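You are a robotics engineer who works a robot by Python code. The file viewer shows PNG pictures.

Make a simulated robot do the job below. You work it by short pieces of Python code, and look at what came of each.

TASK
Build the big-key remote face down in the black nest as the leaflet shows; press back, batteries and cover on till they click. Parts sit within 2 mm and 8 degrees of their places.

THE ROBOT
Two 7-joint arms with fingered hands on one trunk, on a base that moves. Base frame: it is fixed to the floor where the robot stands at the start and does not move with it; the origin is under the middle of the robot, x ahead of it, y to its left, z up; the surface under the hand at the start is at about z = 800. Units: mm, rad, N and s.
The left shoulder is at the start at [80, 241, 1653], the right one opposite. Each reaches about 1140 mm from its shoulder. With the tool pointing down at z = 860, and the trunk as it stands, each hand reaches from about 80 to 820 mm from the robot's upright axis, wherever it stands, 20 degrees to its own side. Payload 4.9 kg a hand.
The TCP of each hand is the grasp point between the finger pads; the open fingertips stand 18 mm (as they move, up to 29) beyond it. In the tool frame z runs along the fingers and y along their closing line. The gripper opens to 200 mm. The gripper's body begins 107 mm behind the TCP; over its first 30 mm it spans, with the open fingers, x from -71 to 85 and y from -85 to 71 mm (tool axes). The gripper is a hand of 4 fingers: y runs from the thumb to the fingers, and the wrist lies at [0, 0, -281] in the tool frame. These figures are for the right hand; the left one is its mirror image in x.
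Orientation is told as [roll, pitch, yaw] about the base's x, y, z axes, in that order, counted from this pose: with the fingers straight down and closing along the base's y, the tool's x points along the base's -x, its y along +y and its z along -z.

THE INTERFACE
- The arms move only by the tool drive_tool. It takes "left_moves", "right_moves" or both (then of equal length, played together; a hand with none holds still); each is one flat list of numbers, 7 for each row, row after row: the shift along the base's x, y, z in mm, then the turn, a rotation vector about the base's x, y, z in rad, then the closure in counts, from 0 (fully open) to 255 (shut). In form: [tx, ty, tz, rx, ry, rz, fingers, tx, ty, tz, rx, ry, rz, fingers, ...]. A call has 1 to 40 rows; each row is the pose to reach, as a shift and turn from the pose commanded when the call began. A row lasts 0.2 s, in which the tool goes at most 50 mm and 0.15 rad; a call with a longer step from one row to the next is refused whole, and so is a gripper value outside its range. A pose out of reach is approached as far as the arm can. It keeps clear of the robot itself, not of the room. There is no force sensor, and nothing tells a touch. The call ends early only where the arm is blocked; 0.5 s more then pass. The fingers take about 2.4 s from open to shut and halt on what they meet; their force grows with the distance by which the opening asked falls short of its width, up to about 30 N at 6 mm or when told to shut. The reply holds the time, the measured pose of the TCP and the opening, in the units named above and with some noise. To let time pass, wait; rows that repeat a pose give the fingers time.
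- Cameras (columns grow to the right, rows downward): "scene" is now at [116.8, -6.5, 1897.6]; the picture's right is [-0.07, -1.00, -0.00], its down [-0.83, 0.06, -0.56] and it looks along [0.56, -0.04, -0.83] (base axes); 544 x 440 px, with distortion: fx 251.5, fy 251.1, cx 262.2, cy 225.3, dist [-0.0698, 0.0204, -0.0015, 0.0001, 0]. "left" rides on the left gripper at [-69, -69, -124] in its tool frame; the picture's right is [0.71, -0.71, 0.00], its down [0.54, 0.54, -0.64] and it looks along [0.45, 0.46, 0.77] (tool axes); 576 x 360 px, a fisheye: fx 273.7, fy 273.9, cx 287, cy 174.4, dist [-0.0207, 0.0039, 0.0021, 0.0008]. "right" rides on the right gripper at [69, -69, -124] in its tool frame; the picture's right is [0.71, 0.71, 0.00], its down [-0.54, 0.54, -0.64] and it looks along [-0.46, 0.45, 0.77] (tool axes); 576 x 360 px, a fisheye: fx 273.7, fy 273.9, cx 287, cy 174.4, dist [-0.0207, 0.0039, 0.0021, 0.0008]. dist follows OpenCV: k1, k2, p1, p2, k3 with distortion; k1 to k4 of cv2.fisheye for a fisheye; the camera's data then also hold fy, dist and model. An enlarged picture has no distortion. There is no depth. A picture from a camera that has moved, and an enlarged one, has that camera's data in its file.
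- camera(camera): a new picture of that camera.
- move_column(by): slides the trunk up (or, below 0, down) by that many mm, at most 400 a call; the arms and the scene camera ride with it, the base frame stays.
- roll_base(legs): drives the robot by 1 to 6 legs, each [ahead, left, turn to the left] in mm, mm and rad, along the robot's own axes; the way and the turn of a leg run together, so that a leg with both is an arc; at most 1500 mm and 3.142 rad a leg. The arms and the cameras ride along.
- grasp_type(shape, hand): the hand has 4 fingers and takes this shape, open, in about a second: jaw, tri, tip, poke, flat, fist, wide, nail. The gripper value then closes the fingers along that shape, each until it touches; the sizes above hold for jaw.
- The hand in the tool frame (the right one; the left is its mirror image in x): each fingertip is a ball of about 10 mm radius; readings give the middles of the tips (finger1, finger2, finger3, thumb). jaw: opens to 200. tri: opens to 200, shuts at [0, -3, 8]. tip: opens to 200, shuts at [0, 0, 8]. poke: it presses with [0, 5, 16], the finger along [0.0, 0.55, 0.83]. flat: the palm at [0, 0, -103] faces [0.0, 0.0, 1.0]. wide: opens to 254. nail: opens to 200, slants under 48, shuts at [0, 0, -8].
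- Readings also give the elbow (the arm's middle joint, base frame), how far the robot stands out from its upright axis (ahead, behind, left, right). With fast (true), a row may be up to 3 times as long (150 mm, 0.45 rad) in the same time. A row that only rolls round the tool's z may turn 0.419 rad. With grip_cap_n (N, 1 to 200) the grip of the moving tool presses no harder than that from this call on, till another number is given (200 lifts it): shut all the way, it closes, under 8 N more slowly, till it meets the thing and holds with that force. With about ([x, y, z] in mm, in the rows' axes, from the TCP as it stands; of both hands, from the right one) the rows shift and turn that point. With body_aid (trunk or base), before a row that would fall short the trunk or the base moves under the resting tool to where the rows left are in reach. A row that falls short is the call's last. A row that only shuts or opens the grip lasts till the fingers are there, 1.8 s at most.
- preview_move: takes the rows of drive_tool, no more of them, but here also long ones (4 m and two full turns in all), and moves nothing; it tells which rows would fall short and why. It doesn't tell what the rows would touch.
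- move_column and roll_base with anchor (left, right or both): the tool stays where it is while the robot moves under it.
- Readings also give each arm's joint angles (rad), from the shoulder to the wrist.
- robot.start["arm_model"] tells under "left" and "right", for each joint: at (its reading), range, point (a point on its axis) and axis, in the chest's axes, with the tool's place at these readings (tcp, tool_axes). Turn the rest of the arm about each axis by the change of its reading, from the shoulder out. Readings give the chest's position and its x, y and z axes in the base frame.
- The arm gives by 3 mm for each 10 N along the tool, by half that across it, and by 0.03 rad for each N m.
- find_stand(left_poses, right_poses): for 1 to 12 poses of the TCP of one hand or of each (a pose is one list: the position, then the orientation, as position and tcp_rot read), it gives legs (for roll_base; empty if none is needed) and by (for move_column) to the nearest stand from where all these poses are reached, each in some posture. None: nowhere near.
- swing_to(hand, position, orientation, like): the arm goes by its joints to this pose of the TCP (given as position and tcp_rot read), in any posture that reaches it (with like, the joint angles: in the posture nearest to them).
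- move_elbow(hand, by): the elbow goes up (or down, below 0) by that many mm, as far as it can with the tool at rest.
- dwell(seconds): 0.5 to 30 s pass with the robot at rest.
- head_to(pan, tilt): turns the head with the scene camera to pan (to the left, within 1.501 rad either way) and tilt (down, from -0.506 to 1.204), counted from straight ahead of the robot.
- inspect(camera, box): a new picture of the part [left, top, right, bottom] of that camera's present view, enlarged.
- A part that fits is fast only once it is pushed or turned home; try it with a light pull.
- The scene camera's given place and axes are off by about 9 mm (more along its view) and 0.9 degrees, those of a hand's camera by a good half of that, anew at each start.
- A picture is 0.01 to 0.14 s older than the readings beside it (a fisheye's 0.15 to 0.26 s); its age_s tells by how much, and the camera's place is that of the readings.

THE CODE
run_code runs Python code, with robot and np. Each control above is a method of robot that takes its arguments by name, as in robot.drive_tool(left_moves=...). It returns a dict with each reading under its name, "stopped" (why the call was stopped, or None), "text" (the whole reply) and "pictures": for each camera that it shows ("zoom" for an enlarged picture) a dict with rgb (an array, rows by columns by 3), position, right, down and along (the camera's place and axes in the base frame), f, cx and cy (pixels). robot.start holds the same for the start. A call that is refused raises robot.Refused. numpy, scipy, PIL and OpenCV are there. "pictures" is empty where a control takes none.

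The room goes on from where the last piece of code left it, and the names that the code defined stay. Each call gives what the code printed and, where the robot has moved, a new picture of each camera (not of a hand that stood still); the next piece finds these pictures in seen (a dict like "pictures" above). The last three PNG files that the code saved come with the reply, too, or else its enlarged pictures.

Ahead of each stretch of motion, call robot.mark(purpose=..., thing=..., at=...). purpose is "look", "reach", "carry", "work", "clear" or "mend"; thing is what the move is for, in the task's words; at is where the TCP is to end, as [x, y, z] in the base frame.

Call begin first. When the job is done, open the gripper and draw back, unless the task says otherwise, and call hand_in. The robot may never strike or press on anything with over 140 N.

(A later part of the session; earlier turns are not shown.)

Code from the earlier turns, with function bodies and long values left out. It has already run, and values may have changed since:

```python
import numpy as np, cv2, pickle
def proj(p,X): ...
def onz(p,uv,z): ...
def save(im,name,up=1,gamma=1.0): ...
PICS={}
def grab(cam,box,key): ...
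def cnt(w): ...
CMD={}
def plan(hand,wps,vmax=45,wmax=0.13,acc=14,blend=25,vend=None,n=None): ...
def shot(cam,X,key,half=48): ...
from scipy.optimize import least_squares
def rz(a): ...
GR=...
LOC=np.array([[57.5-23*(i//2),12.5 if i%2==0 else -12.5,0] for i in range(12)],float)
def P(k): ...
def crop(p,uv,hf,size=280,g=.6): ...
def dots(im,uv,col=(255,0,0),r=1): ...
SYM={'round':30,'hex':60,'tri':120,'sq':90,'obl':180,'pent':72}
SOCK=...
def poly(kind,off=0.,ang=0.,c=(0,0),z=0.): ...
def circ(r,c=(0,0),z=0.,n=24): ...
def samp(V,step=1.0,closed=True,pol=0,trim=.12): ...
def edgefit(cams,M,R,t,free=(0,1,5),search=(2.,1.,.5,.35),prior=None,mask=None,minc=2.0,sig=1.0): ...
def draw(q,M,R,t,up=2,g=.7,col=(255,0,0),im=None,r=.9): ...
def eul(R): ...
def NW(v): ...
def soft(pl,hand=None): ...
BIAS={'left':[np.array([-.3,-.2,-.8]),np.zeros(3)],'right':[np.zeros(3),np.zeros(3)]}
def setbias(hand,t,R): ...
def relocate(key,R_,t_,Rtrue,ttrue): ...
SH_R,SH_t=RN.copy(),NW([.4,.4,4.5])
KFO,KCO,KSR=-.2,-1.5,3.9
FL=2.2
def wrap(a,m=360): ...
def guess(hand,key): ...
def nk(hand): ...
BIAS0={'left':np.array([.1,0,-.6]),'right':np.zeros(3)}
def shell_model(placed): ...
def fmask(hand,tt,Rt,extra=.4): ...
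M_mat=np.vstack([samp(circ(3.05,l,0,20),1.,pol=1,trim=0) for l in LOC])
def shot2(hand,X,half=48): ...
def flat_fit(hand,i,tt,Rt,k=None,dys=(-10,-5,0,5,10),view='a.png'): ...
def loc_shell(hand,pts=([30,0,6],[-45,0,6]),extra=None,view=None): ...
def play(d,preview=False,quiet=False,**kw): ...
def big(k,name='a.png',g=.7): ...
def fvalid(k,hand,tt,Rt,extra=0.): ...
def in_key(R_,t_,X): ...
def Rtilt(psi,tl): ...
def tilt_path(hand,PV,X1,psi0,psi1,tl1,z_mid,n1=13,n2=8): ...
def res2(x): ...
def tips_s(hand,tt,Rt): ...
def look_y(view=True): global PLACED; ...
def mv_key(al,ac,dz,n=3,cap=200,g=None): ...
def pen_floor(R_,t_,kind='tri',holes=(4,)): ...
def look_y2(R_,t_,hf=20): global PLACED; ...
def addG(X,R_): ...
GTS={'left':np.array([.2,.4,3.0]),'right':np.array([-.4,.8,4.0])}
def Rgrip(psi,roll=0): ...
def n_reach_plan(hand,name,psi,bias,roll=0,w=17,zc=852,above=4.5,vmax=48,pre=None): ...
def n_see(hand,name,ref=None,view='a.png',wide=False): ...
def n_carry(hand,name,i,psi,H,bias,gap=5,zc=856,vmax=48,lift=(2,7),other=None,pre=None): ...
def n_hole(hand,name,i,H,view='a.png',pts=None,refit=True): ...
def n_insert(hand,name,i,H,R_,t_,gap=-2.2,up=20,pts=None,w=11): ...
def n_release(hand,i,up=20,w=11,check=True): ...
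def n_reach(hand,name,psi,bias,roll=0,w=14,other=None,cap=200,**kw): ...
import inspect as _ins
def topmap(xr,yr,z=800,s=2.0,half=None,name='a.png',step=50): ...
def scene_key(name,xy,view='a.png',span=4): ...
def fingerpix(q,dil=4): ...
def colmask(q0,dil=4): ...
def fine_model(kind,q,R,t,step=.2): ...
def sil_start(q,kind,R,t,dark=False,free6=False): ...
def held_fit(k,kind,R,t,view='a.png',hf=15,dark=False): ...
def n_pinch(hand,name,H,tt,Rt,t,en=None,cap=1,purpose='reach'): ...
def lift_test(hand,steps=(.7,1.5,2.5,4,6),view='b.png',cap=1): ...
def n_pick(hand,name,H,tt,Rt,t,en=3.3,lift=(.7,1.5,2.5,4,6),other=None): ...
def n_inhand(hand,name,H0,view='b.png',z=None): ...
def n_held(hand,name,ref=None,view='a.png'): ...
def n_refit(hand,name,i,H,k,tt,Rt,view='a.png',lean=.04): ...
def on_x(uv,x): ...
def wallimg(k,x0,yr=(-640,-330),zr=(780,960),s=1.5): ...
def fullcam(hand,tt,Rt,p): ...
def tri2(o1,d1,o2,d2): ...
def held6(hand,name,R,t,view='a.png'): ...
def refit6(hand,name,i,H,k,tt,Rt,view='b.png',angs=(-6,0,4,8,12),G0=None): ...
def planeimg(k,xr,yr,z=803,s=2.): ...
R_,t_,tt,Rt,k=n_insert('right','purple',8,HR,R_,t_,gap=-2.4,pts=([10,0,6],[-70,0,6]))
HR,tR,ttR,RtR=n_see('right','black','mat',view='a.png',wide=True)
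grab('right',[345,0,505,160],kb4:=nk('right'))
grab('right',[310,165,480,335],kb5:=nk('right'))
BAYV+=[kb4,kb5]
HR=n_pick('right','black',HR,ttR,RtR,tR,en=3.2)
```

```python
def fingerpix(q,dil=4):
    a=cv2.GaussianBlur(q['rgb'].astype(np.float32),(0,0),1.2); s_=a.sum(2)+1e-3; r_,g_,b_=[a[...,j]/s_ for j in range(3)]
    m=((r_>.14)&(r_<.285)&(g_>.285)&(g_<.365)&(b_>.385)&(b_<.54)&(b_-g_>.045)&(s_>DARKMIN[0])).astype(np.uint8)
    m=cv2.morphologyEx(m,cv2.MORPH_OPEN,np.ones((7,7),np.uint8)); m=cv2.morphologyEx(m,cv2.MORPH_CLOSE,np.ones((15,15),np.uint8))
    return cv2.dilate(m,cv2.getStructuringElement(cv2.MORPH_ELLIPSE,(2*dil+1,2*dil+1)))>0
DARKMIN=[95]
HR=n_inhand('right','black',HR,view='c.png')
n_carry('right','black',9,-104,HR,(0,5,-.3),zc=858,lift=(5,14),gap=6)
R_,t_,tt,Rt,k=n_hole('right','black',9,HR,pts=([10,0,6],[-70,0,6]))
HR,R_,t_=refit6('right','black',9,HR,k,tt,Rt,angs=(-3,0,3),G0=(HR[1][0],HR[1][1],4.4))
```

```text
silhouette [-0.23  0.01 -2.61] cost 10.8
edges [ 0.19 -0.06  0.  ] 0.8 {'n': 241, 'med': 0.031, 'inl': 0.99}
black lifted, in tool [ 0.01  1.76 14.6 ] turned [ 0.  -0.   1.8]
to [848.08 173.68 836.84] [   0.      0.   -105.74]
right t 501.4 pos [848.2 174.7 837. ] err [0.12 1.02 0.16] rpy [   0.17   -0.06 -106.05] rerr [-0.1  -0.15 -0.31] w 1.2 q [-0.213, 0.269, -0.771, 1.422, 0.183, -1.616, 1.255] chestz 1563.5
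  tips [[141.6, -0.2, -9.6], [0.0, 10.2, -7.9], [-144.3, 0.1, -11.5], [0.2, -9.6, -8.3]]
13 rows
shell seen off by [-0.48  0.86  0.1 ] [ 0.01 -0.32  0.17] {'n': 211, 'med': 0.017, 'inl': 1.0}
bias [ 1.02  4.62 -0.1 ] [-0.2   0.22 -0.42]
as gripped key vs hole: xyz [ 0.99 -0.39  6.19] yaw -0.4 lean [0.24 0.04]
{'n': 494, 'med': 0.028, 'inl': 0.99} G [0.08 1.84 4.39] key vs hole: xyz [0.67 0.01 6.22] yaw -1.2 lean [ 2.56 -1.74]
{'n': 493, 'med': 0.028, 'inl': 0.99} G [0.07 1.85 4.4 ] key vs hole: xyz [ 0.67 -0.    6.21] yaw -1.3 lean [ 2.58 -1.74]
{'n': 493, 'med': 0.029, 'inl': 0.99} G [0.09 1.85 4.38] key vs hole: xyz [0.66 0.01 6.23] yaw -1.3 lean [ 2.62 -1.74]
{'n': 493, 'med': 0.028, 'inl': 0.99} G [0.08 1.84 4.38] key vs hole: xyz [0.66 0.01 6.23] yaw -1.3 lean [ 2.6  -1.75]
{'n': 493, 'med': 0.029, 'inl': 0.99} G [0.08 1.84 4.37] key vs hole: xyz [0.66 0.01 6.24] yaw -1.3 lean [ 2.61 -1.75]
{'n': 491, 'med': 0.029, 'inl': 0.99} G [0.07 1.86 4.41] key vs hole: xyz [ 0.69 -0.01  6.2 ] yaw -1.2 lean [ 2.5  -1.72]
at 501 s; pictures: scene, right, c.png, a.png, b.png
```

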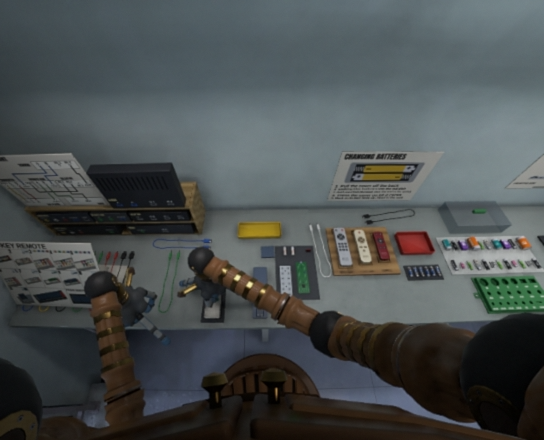

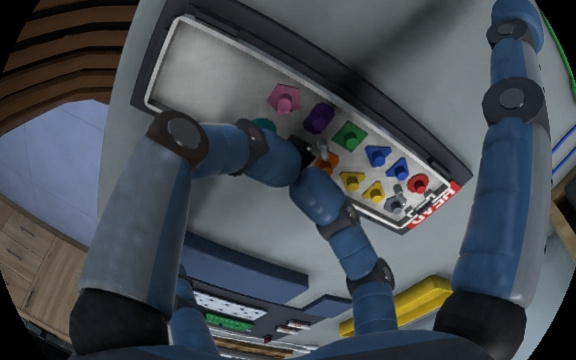

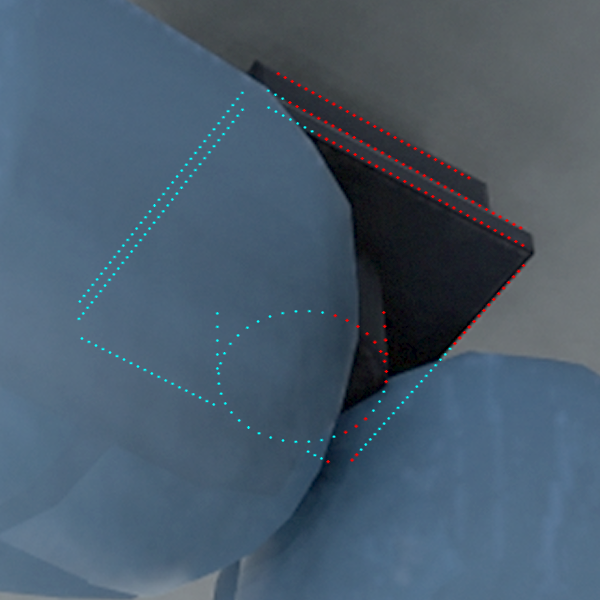

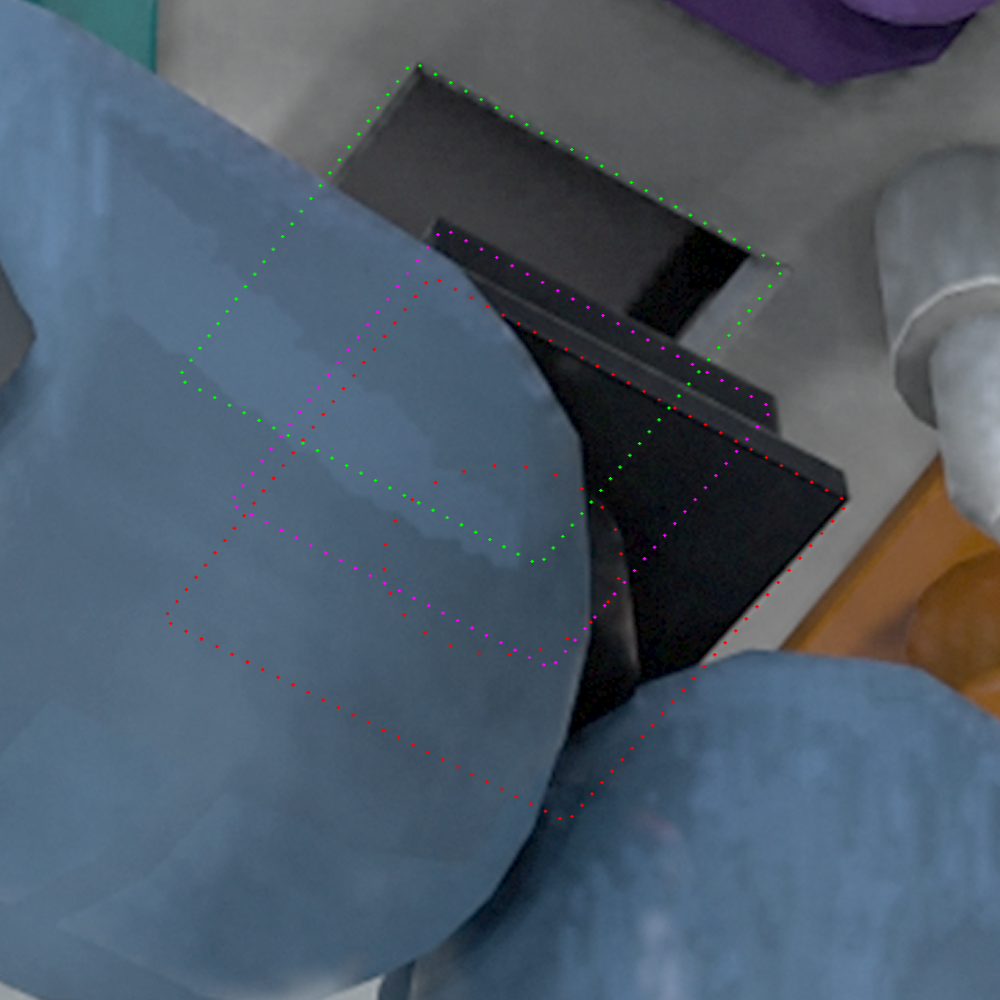

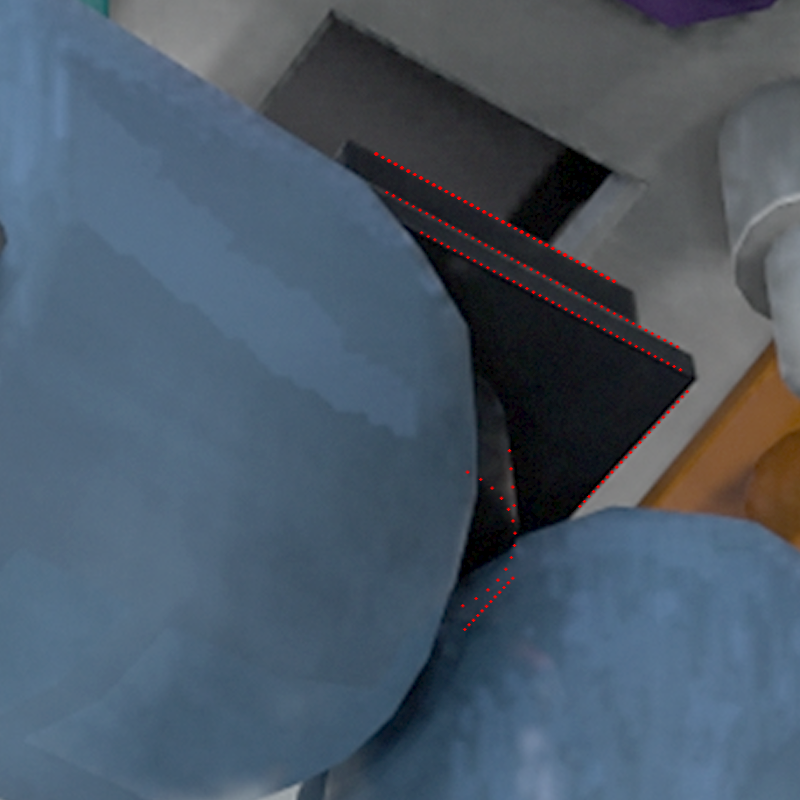

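```python
DARKMIN[0]=40
R_,t_,tt,Rt,k=n_insert('right','black',9,HR,R_,t_,gap=-2.3,pts=([10,0,6],[-70,0,6]))
```

```text
shell seen off by [ 0.08  1.25 -1.3 ] [-0.   -0.26  0.17] {'n': 203, 'med': 0.016, 'inl': 0.98}
bias [0.71 3.98 1.11] [-0.33  0.28 -0.3 ]
as gripped key vs hole: xyz [-0.29 -0.68  2.21] yaw 0.1 lean [ 2.66 -1.54]
shell seen off by [0.59 0.26 0.38] [-0.   0.   0.1] {'n': 177, 'med': 0.014, 'inl': 0.98}
bias [0.2  4.64 0.55] [-0.33 -0.03 -0.22]
as gripped key vs hole: xyz [-0.46  0.63 -2.85] yaw 0.2 lean [ 2.35 -1.56]
at 503 s; pictures: scene, right, a.png, b.png
```

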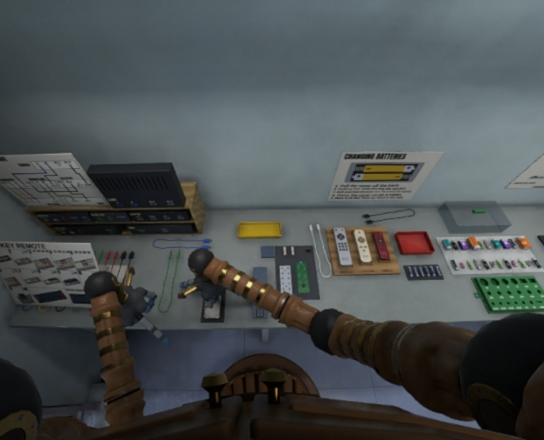

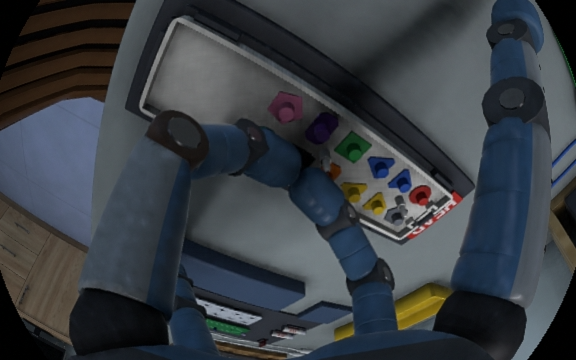

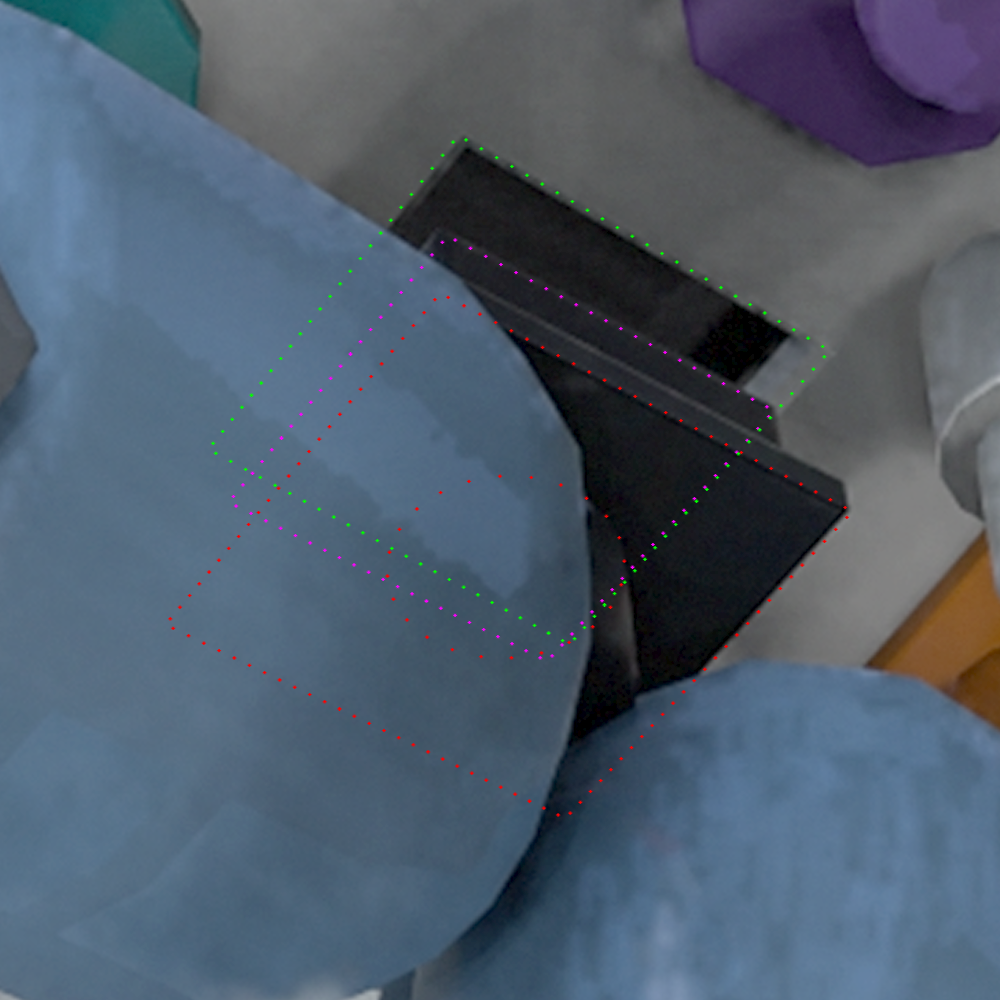

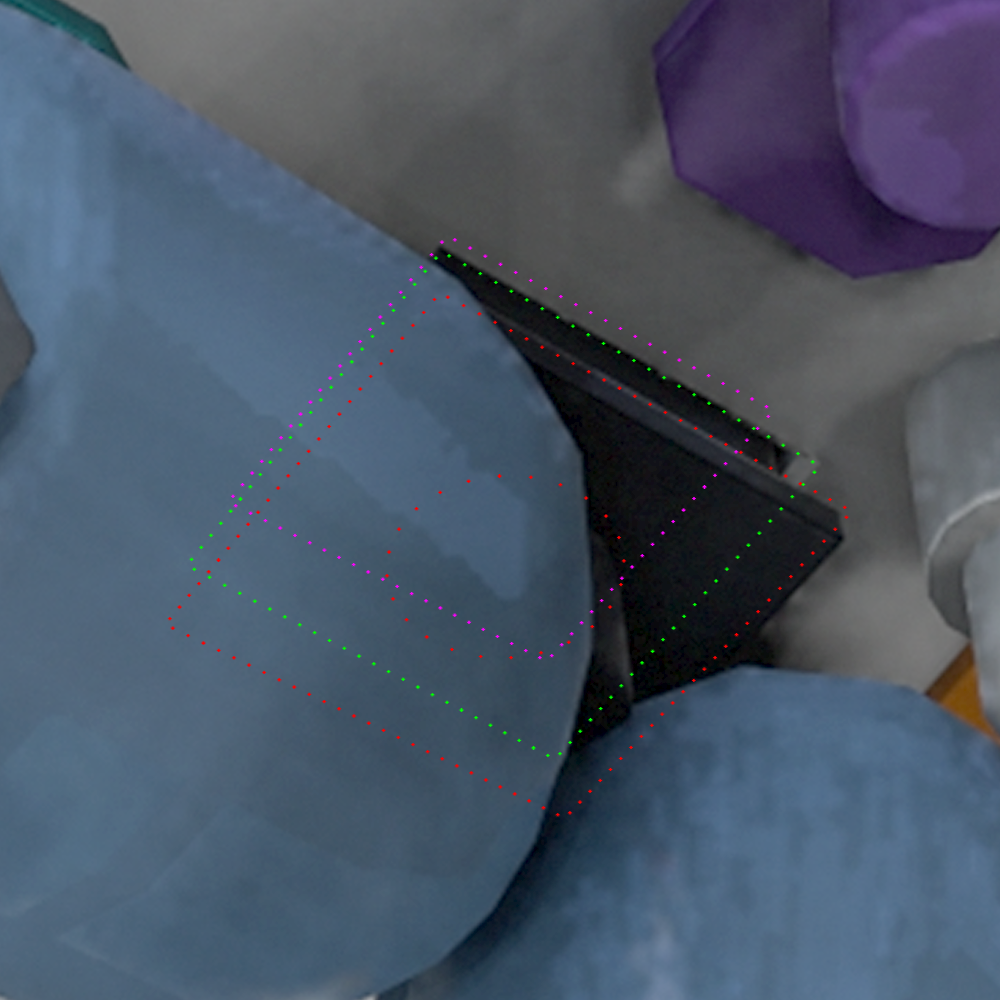

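```python
p0,Rc,g=CMD['right']; play({'right':[(p0+[.3,-.8,0],Rc,255)]},grip_cap_n=1,quiet=True)
n_release('right',9)
grab('right',[230,60,460,250],k:=nk('right')); big(k,'a.png')
```

```text
shell seen off by [-4.97  0.95  2.39] [ 0.   -0.01  0.07] {'n': 192, 'med': 0.012, 'inl': 0.98}
bias [ 5.44  3.7  -2.79] [-0.33  0.04 -0.21]
black {'n': 96, 'med': 0.027, 'inl': 0.89} key vs hole: xyz [-0.44  0.88 -5.  ] yaw 0.9 lean [0. 0.]
black {'n': 101, 'med': 0.08, 'inl': 0.82} key vs hole: xyz [ 0.46  0.14 -5.  ] yaw 1.4 lean [0. 0.]
at 507 s; pictures: scene, right, c.png, a.png
```

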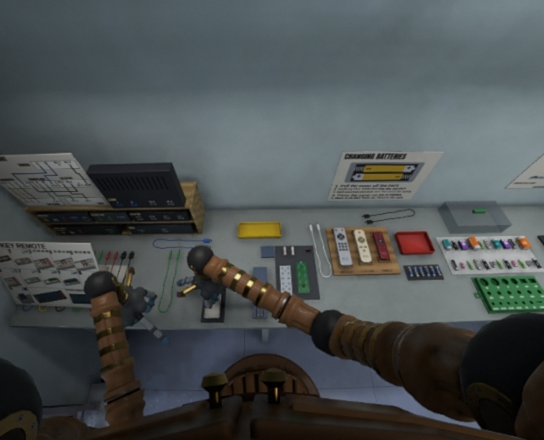

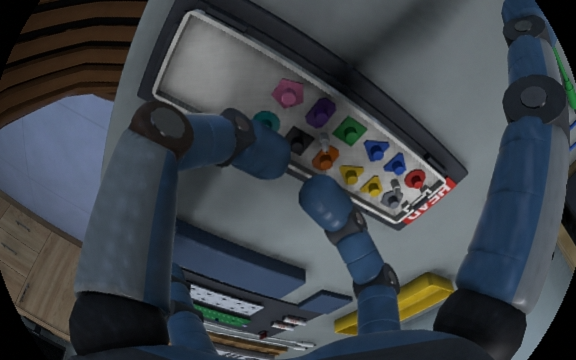

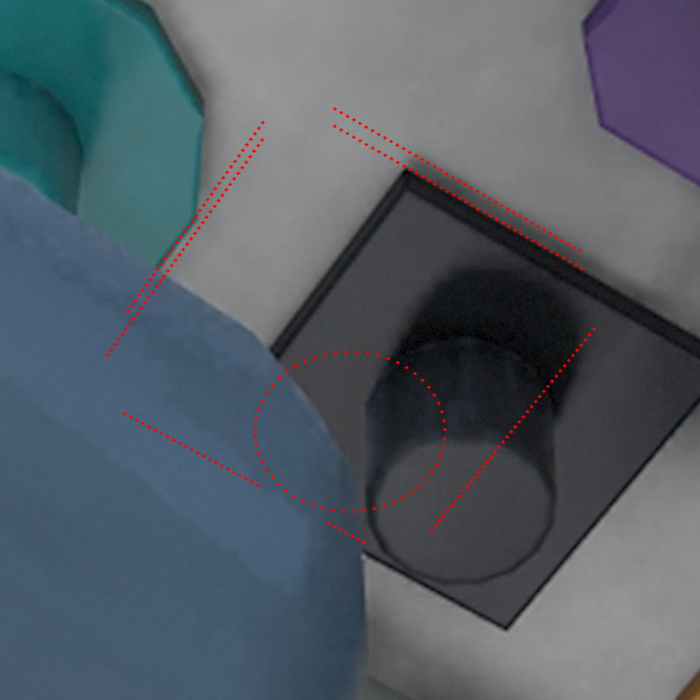

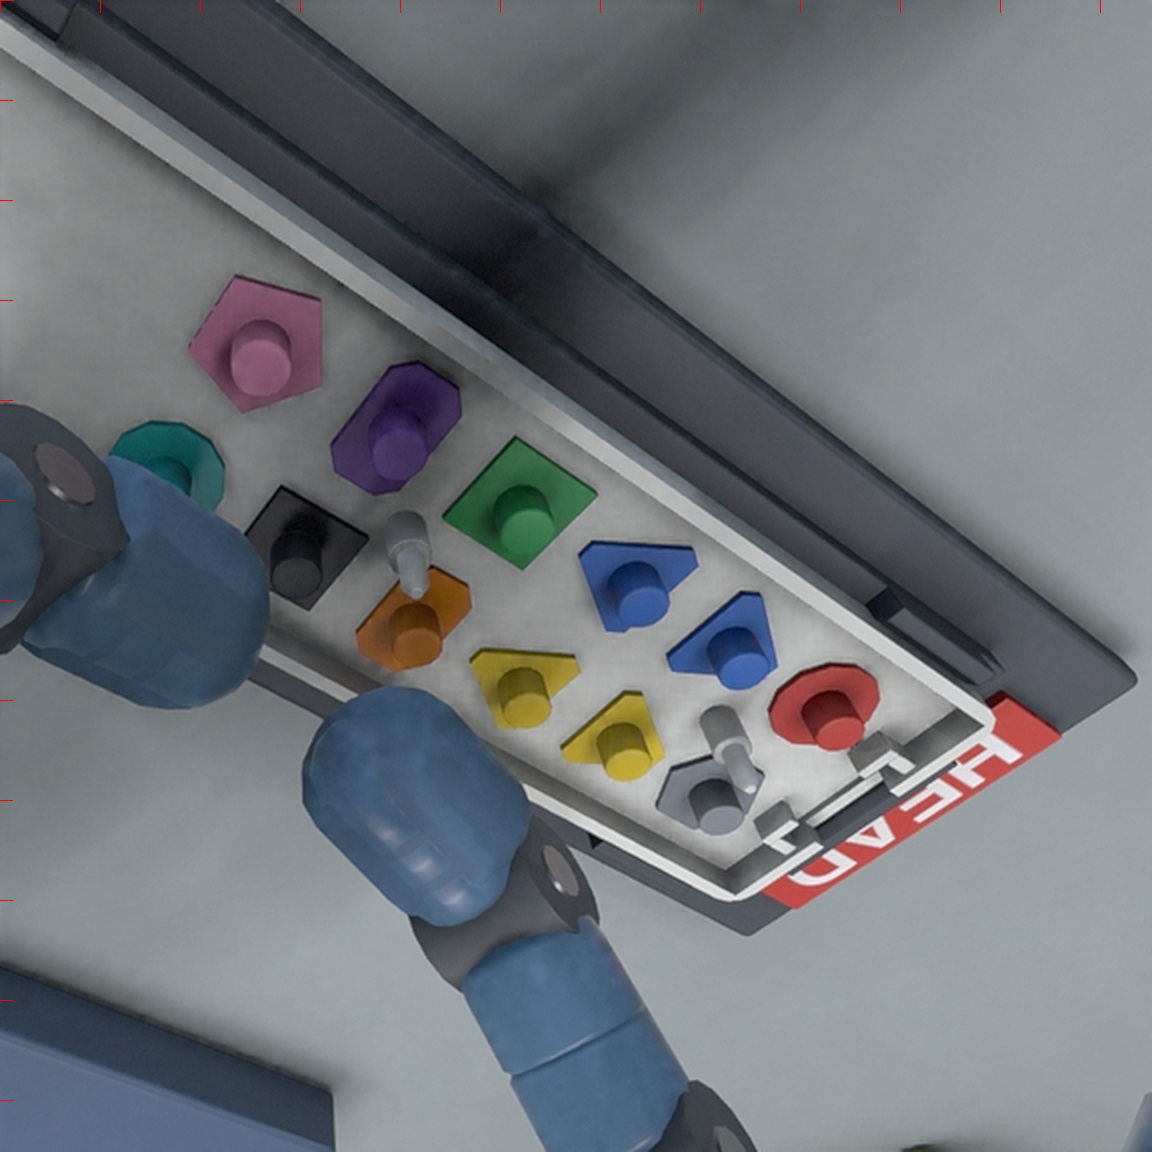

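```python
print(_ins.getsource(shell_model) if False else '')
KM=[]
for i in range(12):
    Rk=rz(np.radians(SOCK[i][1])); M=np.vstack([samp(poly(SOCK[i][0],KFO,z=6.4),1.6),samp(circ(3.95,z=13.1),2.2,trim=0)]); M=M.copy(); M[:,:3]=M[:,:3]@Rk.T+LOC[i]+[0,0,FL-5]; M[:,3:6]=M[:,3:6]@Rk.T; KM.append(M)
RIM=shell_model(list(range(12))); print(RIM.shape,np.round(RIM[::len(RIM)//12],1))
_shell_model0=shell_model
def shell_model(placed): return np.vstack([RIM]+KM)
BIAS['right']=[np.array([0.5,4.6,-1.]),np.zeros(3)]
tt,Rt=loc_shell('right',pts=([35,0,6],[-45,0,6])); _=flat_fit('right',9,tt,Rt,view='c.png')
k1=nk('scene'); grab('scene',[0,240,110,312],k1); big(k1,'a.png')
print([(k_,p_.get('cam'),round(p_['f'])) for k_,p_ in PICS.items() if (np.array([900,800,880.])-p_['position'])@p_['along']>50 and 0<proj(p_,np.array([880,850,860.]))[0][0]<p_['rgb'].shape[1] and 0<proj(p_,np.array([880,850,860.]))[0][1]<p_['rgb'].shape[0]])
```

```text
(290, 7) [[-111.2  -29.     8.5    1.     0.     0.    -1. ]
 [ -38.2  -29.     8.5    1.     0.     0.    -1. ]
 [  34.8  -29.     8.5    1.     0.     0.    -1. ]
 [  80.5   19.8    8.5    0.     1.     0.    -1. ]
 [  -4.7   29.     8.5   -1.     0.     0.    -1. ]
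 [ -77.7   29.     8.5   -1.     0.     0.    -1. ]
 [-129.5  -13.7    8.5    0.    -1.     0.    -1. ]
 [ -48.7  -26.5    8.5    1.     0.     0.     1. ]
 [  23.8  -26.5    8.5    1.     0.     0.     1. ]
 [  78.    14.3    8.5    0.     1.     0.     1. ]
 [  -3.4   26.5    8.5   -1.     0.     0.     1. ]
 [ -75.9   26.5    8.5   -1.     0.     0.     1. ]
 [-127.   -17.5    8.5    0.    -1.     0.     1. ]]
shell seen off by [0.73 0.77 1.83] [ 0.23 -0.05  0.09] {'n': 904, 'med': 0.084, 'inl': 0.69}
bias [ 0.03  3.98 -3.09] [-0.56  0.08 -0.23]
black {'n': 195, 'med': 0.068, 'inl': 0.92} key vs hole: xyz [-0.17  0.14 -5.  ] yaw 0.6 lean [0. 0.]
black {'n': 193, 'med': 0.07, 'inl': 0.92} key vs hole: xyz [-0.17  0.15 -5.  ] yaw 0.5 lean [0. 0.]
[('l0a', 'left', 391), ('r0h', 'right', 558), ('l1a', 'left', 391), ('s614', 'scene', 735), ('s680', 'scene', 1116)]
at 507 s; pictures: c.png, a.png
```

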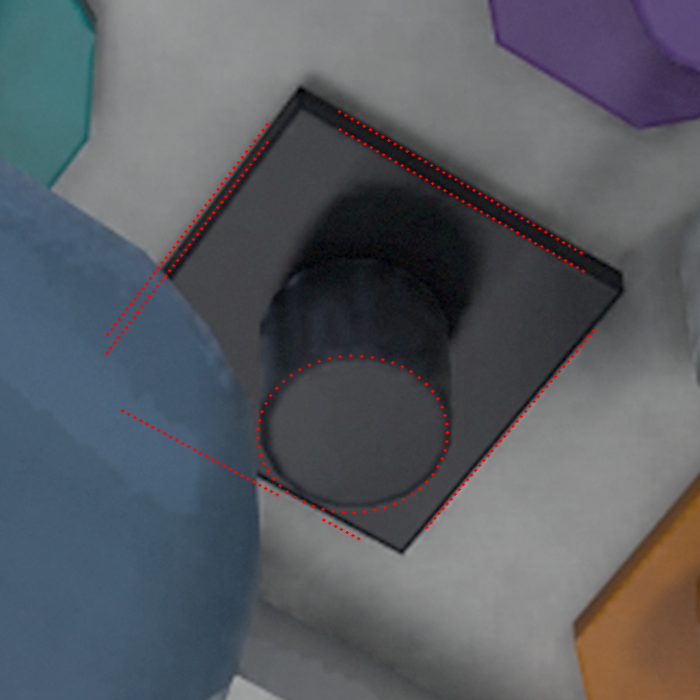

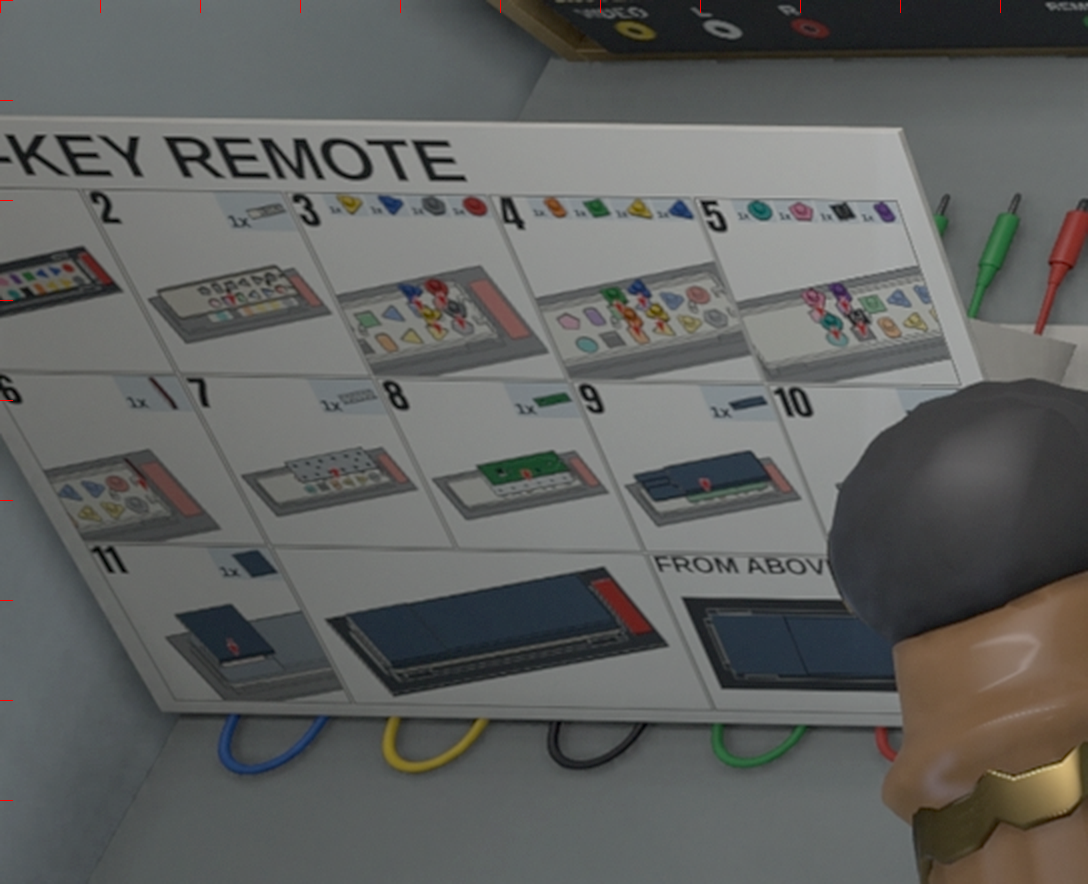

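```python
import io,contextlib
KOFF={}
for i in range(12):
    try:
        with contextlib.redirect_stdout(io.StringIO()): R,t,_=flat_fit('right',i,tt,Rt,dys=(-4,0,4),view=None)
        KOFF[i]=(SH_R.T@R,SH_R.T@(t-SH_t)); print(i,np.round(KOFF[i][1]-LOC[i],2),round(wrap(eul(KOFF[i][0])[2]-SOCK[i][1],SYM[SOCK[i][0]]),1))
    except Exception as e: print(i,e)
KM=[]
for i in range(12):
    Rk,tk=KOFF.get(i,(rz(np.radians(SOCK[i][1])),LOC[i]+[0,0,FL-5]))
    if i==11: Rk,tk=rz(np.radians(-1)),LOC[i]+[-.4,-.19,FL-5]
    M=np.vstack([samp(poly(SOCK[i][0],KFO,z=6.4),1.6),samp(circ(3.95,z=13.1),2.2,trim=0)]).copy(); M[:,:3]=M[:,:3]@Rk.T+tk; M[:,3:6]=M[:,3:6]@Rk.T; KM.append(M)
Wp=np.array([1022,-218,812.]); kw1=shot2('right',Wp,22); kw2=nk('scene'); shot('scene',Wp,kw2,half=22); kw3=shot2('right',NW([75,0,6]),30)
def view2(k,X,hf,size=560,g=.55):
    q=P(k); uv=proj(q,X)[0]; return crop(q,uv,hf*q['f']/((X-q['position'])@q['along']),size,g)
save(np.hstack([view2(kw1,Wp,24),view2(kw2,Wp,24)]),'a.png'); save(view2(kw3,NW([75,0,6]),24,1000),'b.png'); save(view2(BAYV[4],Wp,24,700),'c.png')
```

```text
0 [ 0.29 -0.08 -2.8 ] -1.5
1 [ 0.23 -0.14 -2.8 ] 0.2
2 [-0.28  0.11 -2.8 ] -1.0
3 [-0.18  0.22 -2.8 ] 0.3
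4 [ 0.42  0.18 -2.8 ] 0.1
5 [ 0.21 -0.15 -2.8 ] -1.2
6 [-0.08  0.27 -2.8 ] -0.4
7 [ 0.16  0.   -2.8 ] 2.4
8 [ 0.05 -0.25 -2.8 ] 0.8
9 [-0.17  0.14 -2.8 ] 0.6
10 [ 0.36 -0.38 -2.8 ] -0.1
11 [-0.15 -0.08 -2.8 ] -0.6
at 507 s; pictures: a.png, b.png, c.png
```

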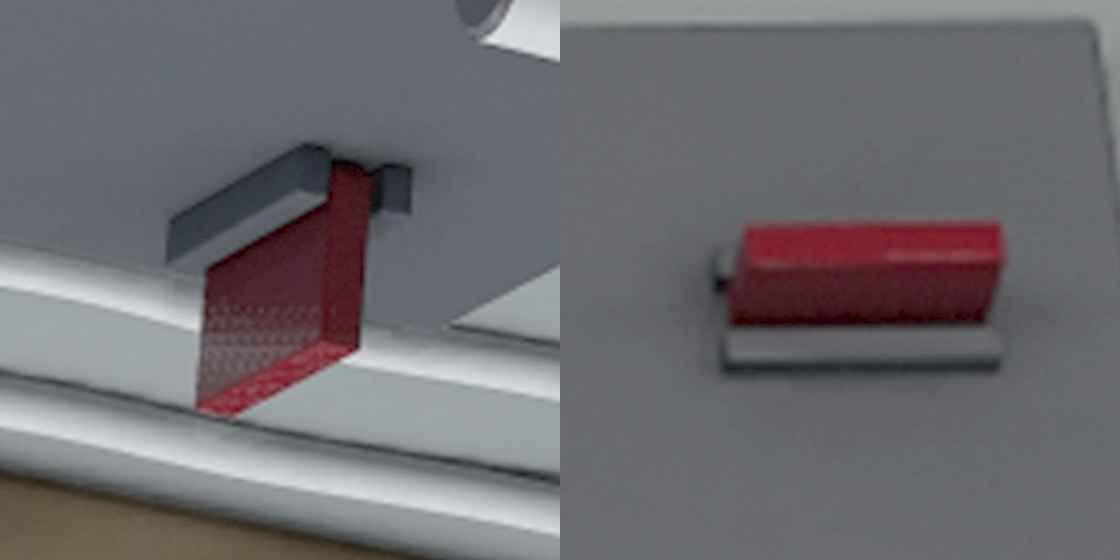

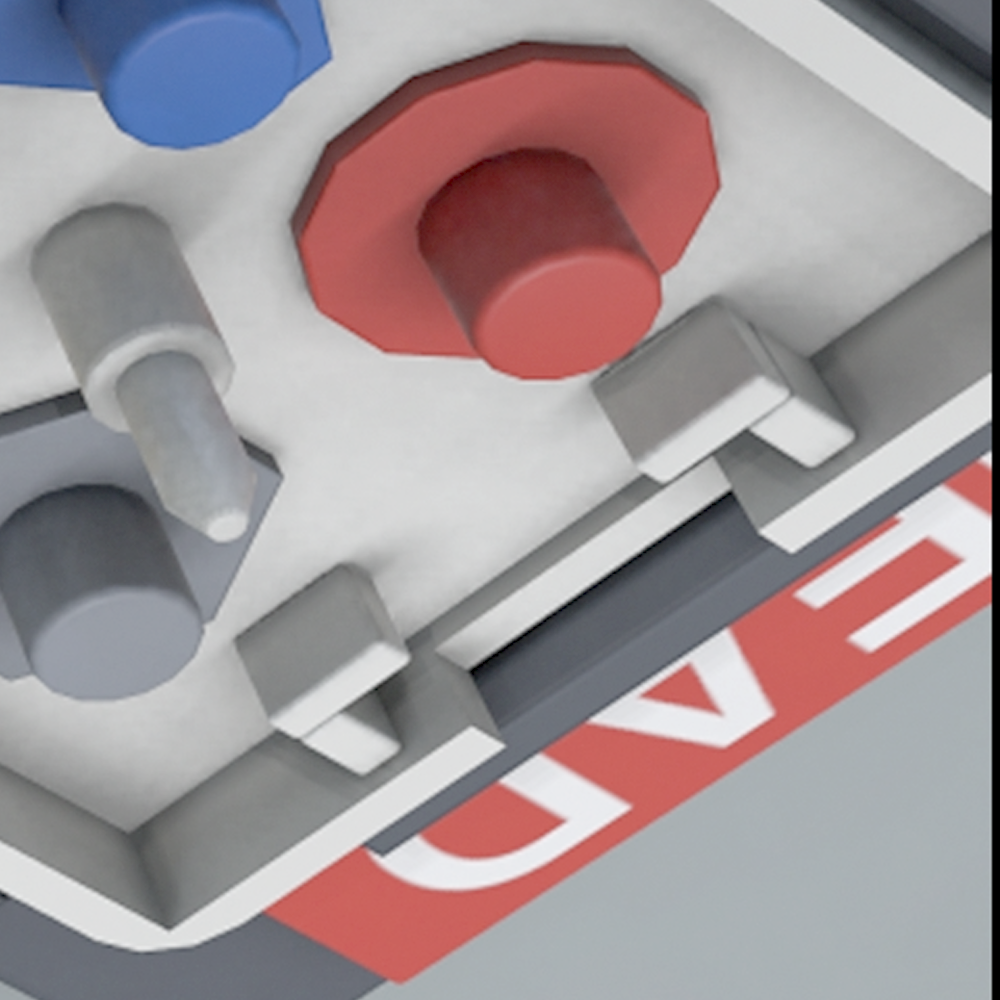

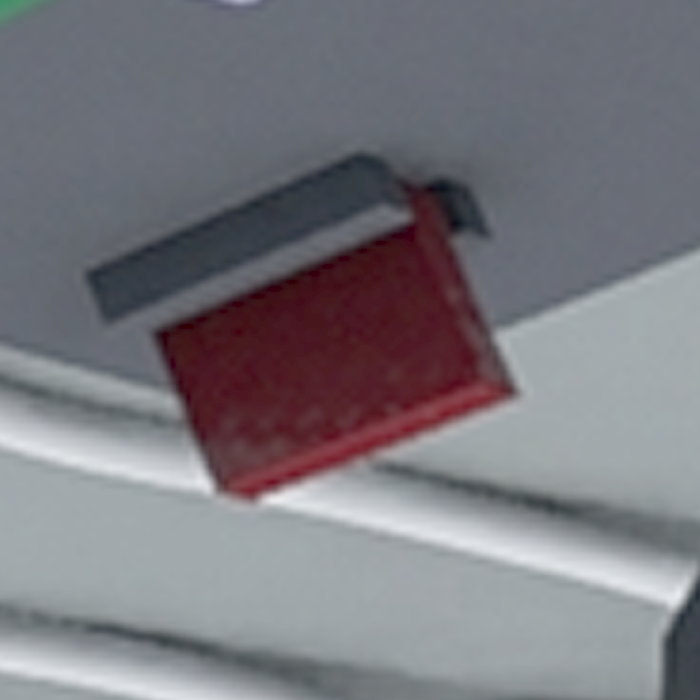

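```python
def unview(k,X,hf,size,px):
    q=P(k); uv=proj(q,X)[0]; h_=hf*q['f']/((X-q['position'])@q['along']); return uv+(np.array(px,float)-(size/2-.5))*2*h_/size
obs=[(kw1,560,[((-1,1,1),(323,340)),((1,1,1),(360,348)),((-1,-1,1),(195,410)),((1,-1,1),(230,420)),((-1,1,0),(333,160)),((1,1,0),(369,168))]),
     (kw2,560,[((-1,1,1),(187,266)),((1,1,1),(185,225)),((1,-1,1),(443,225)),((-1,-1,1),(445,263))]),
     (BAYV[4],700,[((1,1,1),(520,396)),((-1,1,1),(490,385)),((-1,-1,1),(218,492)),((1,-1,1),(252,500))])]
def wres(x):
    out=[]
    for j,(k_,sz,pts) in enumerate(obs):
        q=P(k_); sc=((Wp-q['position'])@q['along'])/q['f']
        for (a,b,c),px in pts:
            X=np.r_[x[:2],0]+rz(np.radians(x[6]))@[a*x[4]/2,b*x[5]/2,x[2] if c else x[3]]
            out+=list(((proj(q,X)[0]-unview(k_,Wp,24,sz,px))*sc+x[7+2*j:9+2*j])/.15)
    return np.r_[out,x[7:]/1.]
r_=least_squares(wres,np.r_[1022,-218,820,803,4,22,-3,np.zeros(6)]); print(np.round(r_.x,2),np.round(np.abs(r_.fun).max(),1)); WIN=r_.x[:7].copy()
q=P(kw3); X0=NW([75,0,6])
def sl(px,z): return np.round(SH_R.T@(np.ravel(onz(q,unview(kw3,X0,24,1000,px),SH_t[2]+z))-SH_t),1)
for nm,px,z in [('rim inner notch +',(760,533),8.5),('rim outer notch +',(793,552),8.5),('rim inner notch -',(472,728),8.5),('rim outer notch -',(505,746),8.5),('rib floor +',(592,378),2.2),('rib floor + outer',(716,296),2.2),('rib floor -',(238,642),2.2),('rib floor - inner',(346,563),2.2),('wall floor',(810,358),2.2)]: print(nm,sl(px,z))
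for z in (7.5,8,8.5):
    print(z,[sl(px,z).tolist() for px in [(637,465),(664,482),(790,397),(762,376),(748,428),(808,467),(855,435)]])
    print(z,[sl(px,z).tolist() for px in [(270,720),(297,738),(410,660),(383,640),(362,774),(400,748)]])
```

```text
[1022.93 -220.52  817.5   804.07    3.57   21.96   -3.31    0.42    1.33   -0.09    0.65   -0.02   -0.56] 1.9
rim inner notch + [78.3  8.   8.5]
rim outer notch + [80.6  8.   8.5]
rim inner notch - [78.3 -8.1  8.5]
rim outer notch - [80.7 -8.1  8.5]
rib floor + [70.8  7.5  2.2]
rib floor + outer [71.1 14.   2.2]
rib floor - [ 71.4 -13.7   2.2]
rib floor - inner [71.3 -7.1  2.2]
wall floor [78.  14.   2.2]
7.5 [[71.1, 7.2, 7.5], [73.0, 7.2, 7.5], [73.2, 13.8, 7.5], [71.0, 13.9, 7.5], [73.3, 11.5, 7.5], [77.6, 11.5, 7.5], [77.6, 13.9, 7.5]]
7.5 [[71.1, -13.7, 7.5], [73.2, -13.9, 7.5], [73.2, -7.1, 7.5], [71.0, -7.0, 7.5], [77.9, -13.8, 7.5], [77.8, -11.5, 7.5]]
8 [[70.5, 7.4, 8.0], [72.5, 7.4, 8.0], [72.6, 14.0, 8.0], [70.4, 14.1, 8.0], [72.7, 11.7, 8.0], [77.0, 11.7, 8.0], [77.0, 14.1, 8.0]]
8 [[70.5, -13.4, 8.0], [72.6, -13.6, 8.0], [72.6, -6.9, 8.0], [70.4, -6.7, 8.0], [77.3, -13.5, 8.0], [77.2, -11.3, 8.0]]
8.5 [[70.0, 7.6, 8.5], [71.9, 7.6, 8.5], [72.0, 14.2, 8.5], [69.9, 14.3, 8.5], [72.1, 11.9, 8.5], [76.4, 11.9, 8.5], [76.4, 14.3, 8.5]]
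8.5 [[69.9, -13.2, 8.5], [72.0, -13.3, 8.5], [72.0, -6.6, 8.5], [69.8, -6.4, 8.5], [76.7, -13.3, 8.5], [76.6, -11.0, 8.5]]
at 507 s; pictures: none, as the robot has not moved
```

```python
def box_model(dim,q,R,t,step=.4,zmin=None,trim=.04):
    a,b,h=dim[0]/2,dim[1]/2,dim[2]; o=R.T@(q['position']-t); vis={'x+':o[0]>a,'x-':o[0]<-a,'y+':o[1]>b,'y-':o[1]<-b,'z+':o[2]>h,'z-':o[2]<0}; E=[]; z0=0 if zmin is None else zmin
    for sx in (1,-1):
        fx='x+' if sx>0 else 'x-'
        E.append(([sx*a,-b,h],[sx*a,b,h])) if vis['z+'] or vis[fx] else None
        if vis[fx] and zmin is None: E.append(([sx*a,-b,0],[sx*a,b,0]))
        for sy in (1,-1):
            if (vis[fx] or vis['y+' if sy>0 else 'y-']) and h-z0>3: E.append(([sx*a,sy*b,z0],[sx*a,sy*b,h]))
    for sy in (1,-1):
        fy='y+' if sy>0 else 'y-'
        E.append(([-a,sy*b,h],[a,sy*b,h]))
        if vis[fy] and zmin is None: E.append(([-a,sy*b,0],[a,sy*b,0]))
    return np.vstack([samp(np.array(e,float),step,closed=False,trim=trim) for e in E])
def show_fit(q,M,R,t,X,hf,m=None,view='a.png',size=800,every=1,extra=None,g=.6):
    uv=proj(q,X)[0]; h_=hf*q['f']/((X-q['position'])@q['along']); s=size/(2*h_); im=crop(q,uv,h_,size,g); W=t+M[::every,:3]@R.T; ok=m(q,W) if m else np.ones(len(W),bool)
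    im=dots(im,(proj(q,W[ok])-uv)*s+size/2-.5,(255,0,0) if extra is None else (0,255,255),1.)
    if extra is not None: im=dots(im,(proj(q,extra)-uv)*s+size/2-.5,(0,255,0),1.)
    if view: save(im,view)
    return im
def part_fit(ks,mk,R,t,free=(0,1,5),span=2.,search=(1.2,.7,.35),prior=None,dys=(0,),mask=None,minc=1.5,steps=(-1,0,1)):
    qs=[P(k_) for k_ in ks]; ms=[colmask(q_) for q_ in qs]; m=lambda q,X:ms[[q is q_ for q_ in qs].index(True)](q,X)&(mask(q,X) if mask else True); res=[]
    for dy in dys:
        for ox in steps:
            for oy in steps:
                R1=rz(np.radians(dy))@R; t1=t+[ox*span,oy*span,0]; M=mk(qs[0],R1,t1)
                try:
                    R1,t1,inf=edgefit(qs,M,R1,t1,free=(0,1,5),search=search[:1],mask=m,minc=minc,prior=np.array([4,4,1,.05,.05,.05]))
                    R1,t1,inf=edgefit(qs,M,R1,t1,free=free,search=search[1:],mask=m,minc=minc,prior=prior); res.append((np.nan_to_num(inf['n']*inf['inl']),R1,t1,inf,M))
                except Exception as e: pass
    res.sort(key=lambda x:-x[0]); _,R1,t1,inf,M=res[0]; print('fit',[(round(r_[0]),np.round(r_[2]-t,1).tolist()) for r_ in res[:3]],inf,'t',t1,'eul',eul(R1)); return R1,t1,M,qs,m
def hguess(hand,k):
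    b0=BIAS0[hand].copy(); BIAS0[hand]=BIAS[hand][0]*[1.6,1.6,1]; tt,Rt=guess(hand,k); BIAS0[hand]=b0; return tt,Rt
def reach_to(hand,G,psi,bias,w,thing,zc=866,purpose='reach',other=None,roll=0,cap=200,vmax=48,gts=None):
    BIAS[hand]=[np.array(bias,float),np.zeros(3)]; Rg=Rgrip(psi,roll); tg=np.array(G,float)-Rg@(GTS[hand] if gts is None else np.array(gts))-BIAS[hand][0]; p0,Rc,g=CMD[hand]; d=tg-p0; u=np.r_[d[:2]/np.linalg.norm(d[:2]),0]
    w0=[(np.r_[p0[:2],zc]+u*12,None,g)] if p0[2]<zc-4 else []
    pl=soft(plan(hand,w0+[(np.r_[tg[:2],max(zc-4,tg[2]+8)],Rg,cnt(w)),(tg,None,cnt(w))],vmax=vmax,acc=20,vend=11,blend=22),hand)
    robot.mark(purpose=purpose,thing=thing,at=[float(v) for v in tg]); play({hand:pl,**(other or {})},grip_cap_n=cap); print(len(pl),'rows')
WD=(3.6,22.,13.5); Wt=np.array([1022.9,-220.5,804.05]); WR=rz(np.radians(-3.3))
reach_to('right',Wt+[0,0,13.5+7],-3.3,(-1,3.5,-.8),24,'IR window',zc=870)
k=shot2('right',Wt+[0,0,8],48); tt,Rt=hguess('right',k); setbias('right',tt,Rt)
WR1,Wt1,M,qs,m=part_fit([k],lambda q,R,t:box_model(WD,q,R,t,zmin=5),WR,Wt); show_fit(qs[0],M,WR1,Wt1,Wt1+[0,0,7],22,m,extra=np.zeros((1,3)))
_,tz,_=edgefit(qs,M,WR1,Wt1,free=(0,1,2,5),search=(.4,.3),mask=m); print('by size',tz,'G in part frame',tt+Rt@GTS['right']-Wt1)
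```

```text
right t 511.1 pos [1022.4 -225.1  829.2] err [-1.11  0.38 -0.15] rpy [ 0.23 -0.06 -3.44] rerr [ 0.23 -0.07 -0.14] w 23.7 q [0.597, 0.276, -0.771, 1.4, 0.194, -1.597, -1.349] chestz 1562.4
  tips [[146.4, 0.2, -12.9], [-0.1, 21.6, -8.0], [-145.8, -0.6, -13.5], [0.9, -21.9, -7.7]]
20 rows
bias [-1.51  3.27 -0.39] [ 0.22 -0.06 -0.15]
fit [(83, [-0.1, 1.6, 0.0]), (83, [-0.1, 1.6, 0.0]), (81, [-0.1, 1.6, 0.0])] {'n': 108, 'med': 0.035, 'inl': 0.77} t [1022.79 -218.92  804.05] eul [ 0.    0.   -2.59]
by size [1024.53 -216.86  800.85] G in part frame [-0.39 -1.8  20.92]
at 511 s; pictures: scene, right, a.png
```

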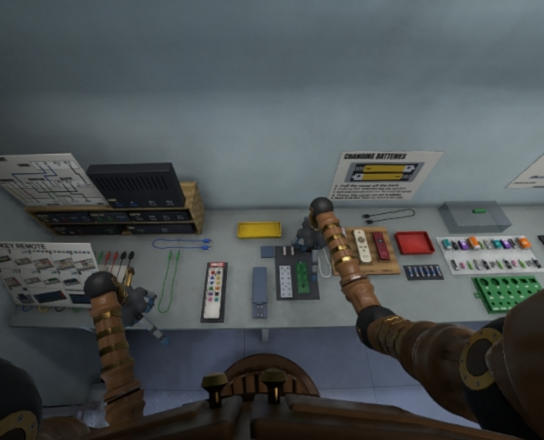

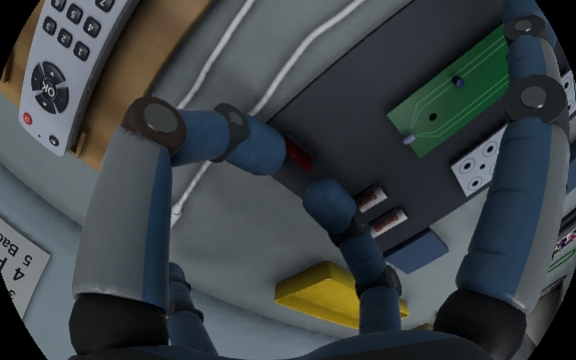

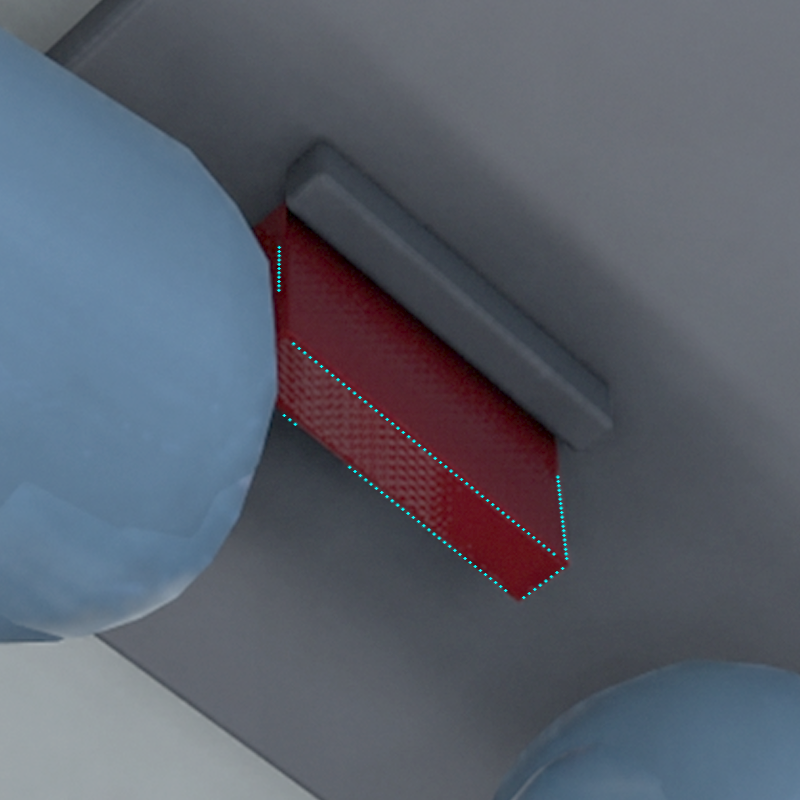

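```python
def mat_ref(hand,Xs=((40,0),),half=50,view=None):
    C=GR['mat']['C']; Rm=rz(GR['mat']['yaw']); ks=[shot2(hand,C+Rm@[a,b,0],half) for a,b in Xs]; tt,Rt=hguess(hand,ks[0]); qs=[P(k_) for k_ in ks]; ms=[colmask(q_) for q_ in qs]; f_=fmask(hand,tt,Rt,1)
    m=lambda q,X:ms[[q is q_ for q_ in qs].index(True)](q,X)&f_(q,X); best=None
    for dx in (-2.5,0,2.5):
        for dy in (-2.5,0,2.5):
            try:
                R1,t1,i=edgefit(qs,M_mat,Rm,C+[dx,dy,0],free=(0,1),search=(2,1),mask=m,minc=3); R1,t1,i=edgefit(qs,M_mat,R1,t1,free=(0,1,2,5),search=(1,.6,.4),prior=np.array([3,3,3,.001,.001,.003]),mask=m,minc=3)
                if best is None or i['n']*i['inl']>best[2]['n']*best[2]['inl']: best=(R1,t1,i)
            except Exception: pass
    R1,t1,i=best; print('mat seen off by',t1-C,eul(R1@Rm.T),i)
    if view: save(draw(qs[0],M_mat,R1,t1),view)
    tt,Rt=relocate(ks[0],R1,t1,Rm,C); setbias(hand,tt,Rt); return tt,Rt
tt,Rt=mat_ref('right',((45,0),),view='b.png')
k=shot2('right',Wt+[0,0,8],48)
WR1,Wt1,M,qs,m=part_fit([k],lambda q,R,t:box_model(WD,q,R,t,zmin=5),WR,Wt); show_fit(qs[0],M,WR1,Wt1,Wt1+[0,0,7],22,m,extra=np.zeros((1,3)))
_,tz,_=edgefit(qs,M,WR1,Wt1,free=(0,1,2,5),search=(.4,.3),mask=m); print('by size',tz,'G in part frame',tt+Rt@GTS['right']-Wt1)
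grab('right',[345,175,460,290],kc1:=nk('right')); big(kc1,'c.png'); grab('right',[380,20,520,160],kc2:=nk('right'))
```

```text
mat seen off by [ 0.51 -6.51  6.54] [ 0.  0. -0.] {'n': 20, 'med': 0.033, 'inl': 1.0}
bias [-2.42  9.59 -6.72] [ 0.22 -0.06 -0.15]
fit [(34, [-1.1, 1.3, 0.0]), (29, [-1.2, -0.6, 0.0]), (28, [-1.3, -2.9, 0.0])] {'n': 34, 'med': 0.006, 'inl': 1.0} t [1021.8  -219.21  804.05] eul [ 0.    0.   -3.05]
by size [1021.66 -220.21  804.22] G in part frame [-0.32  4.82 14.58]
at 511 s; pictures: b.png, a.png, c.png
```

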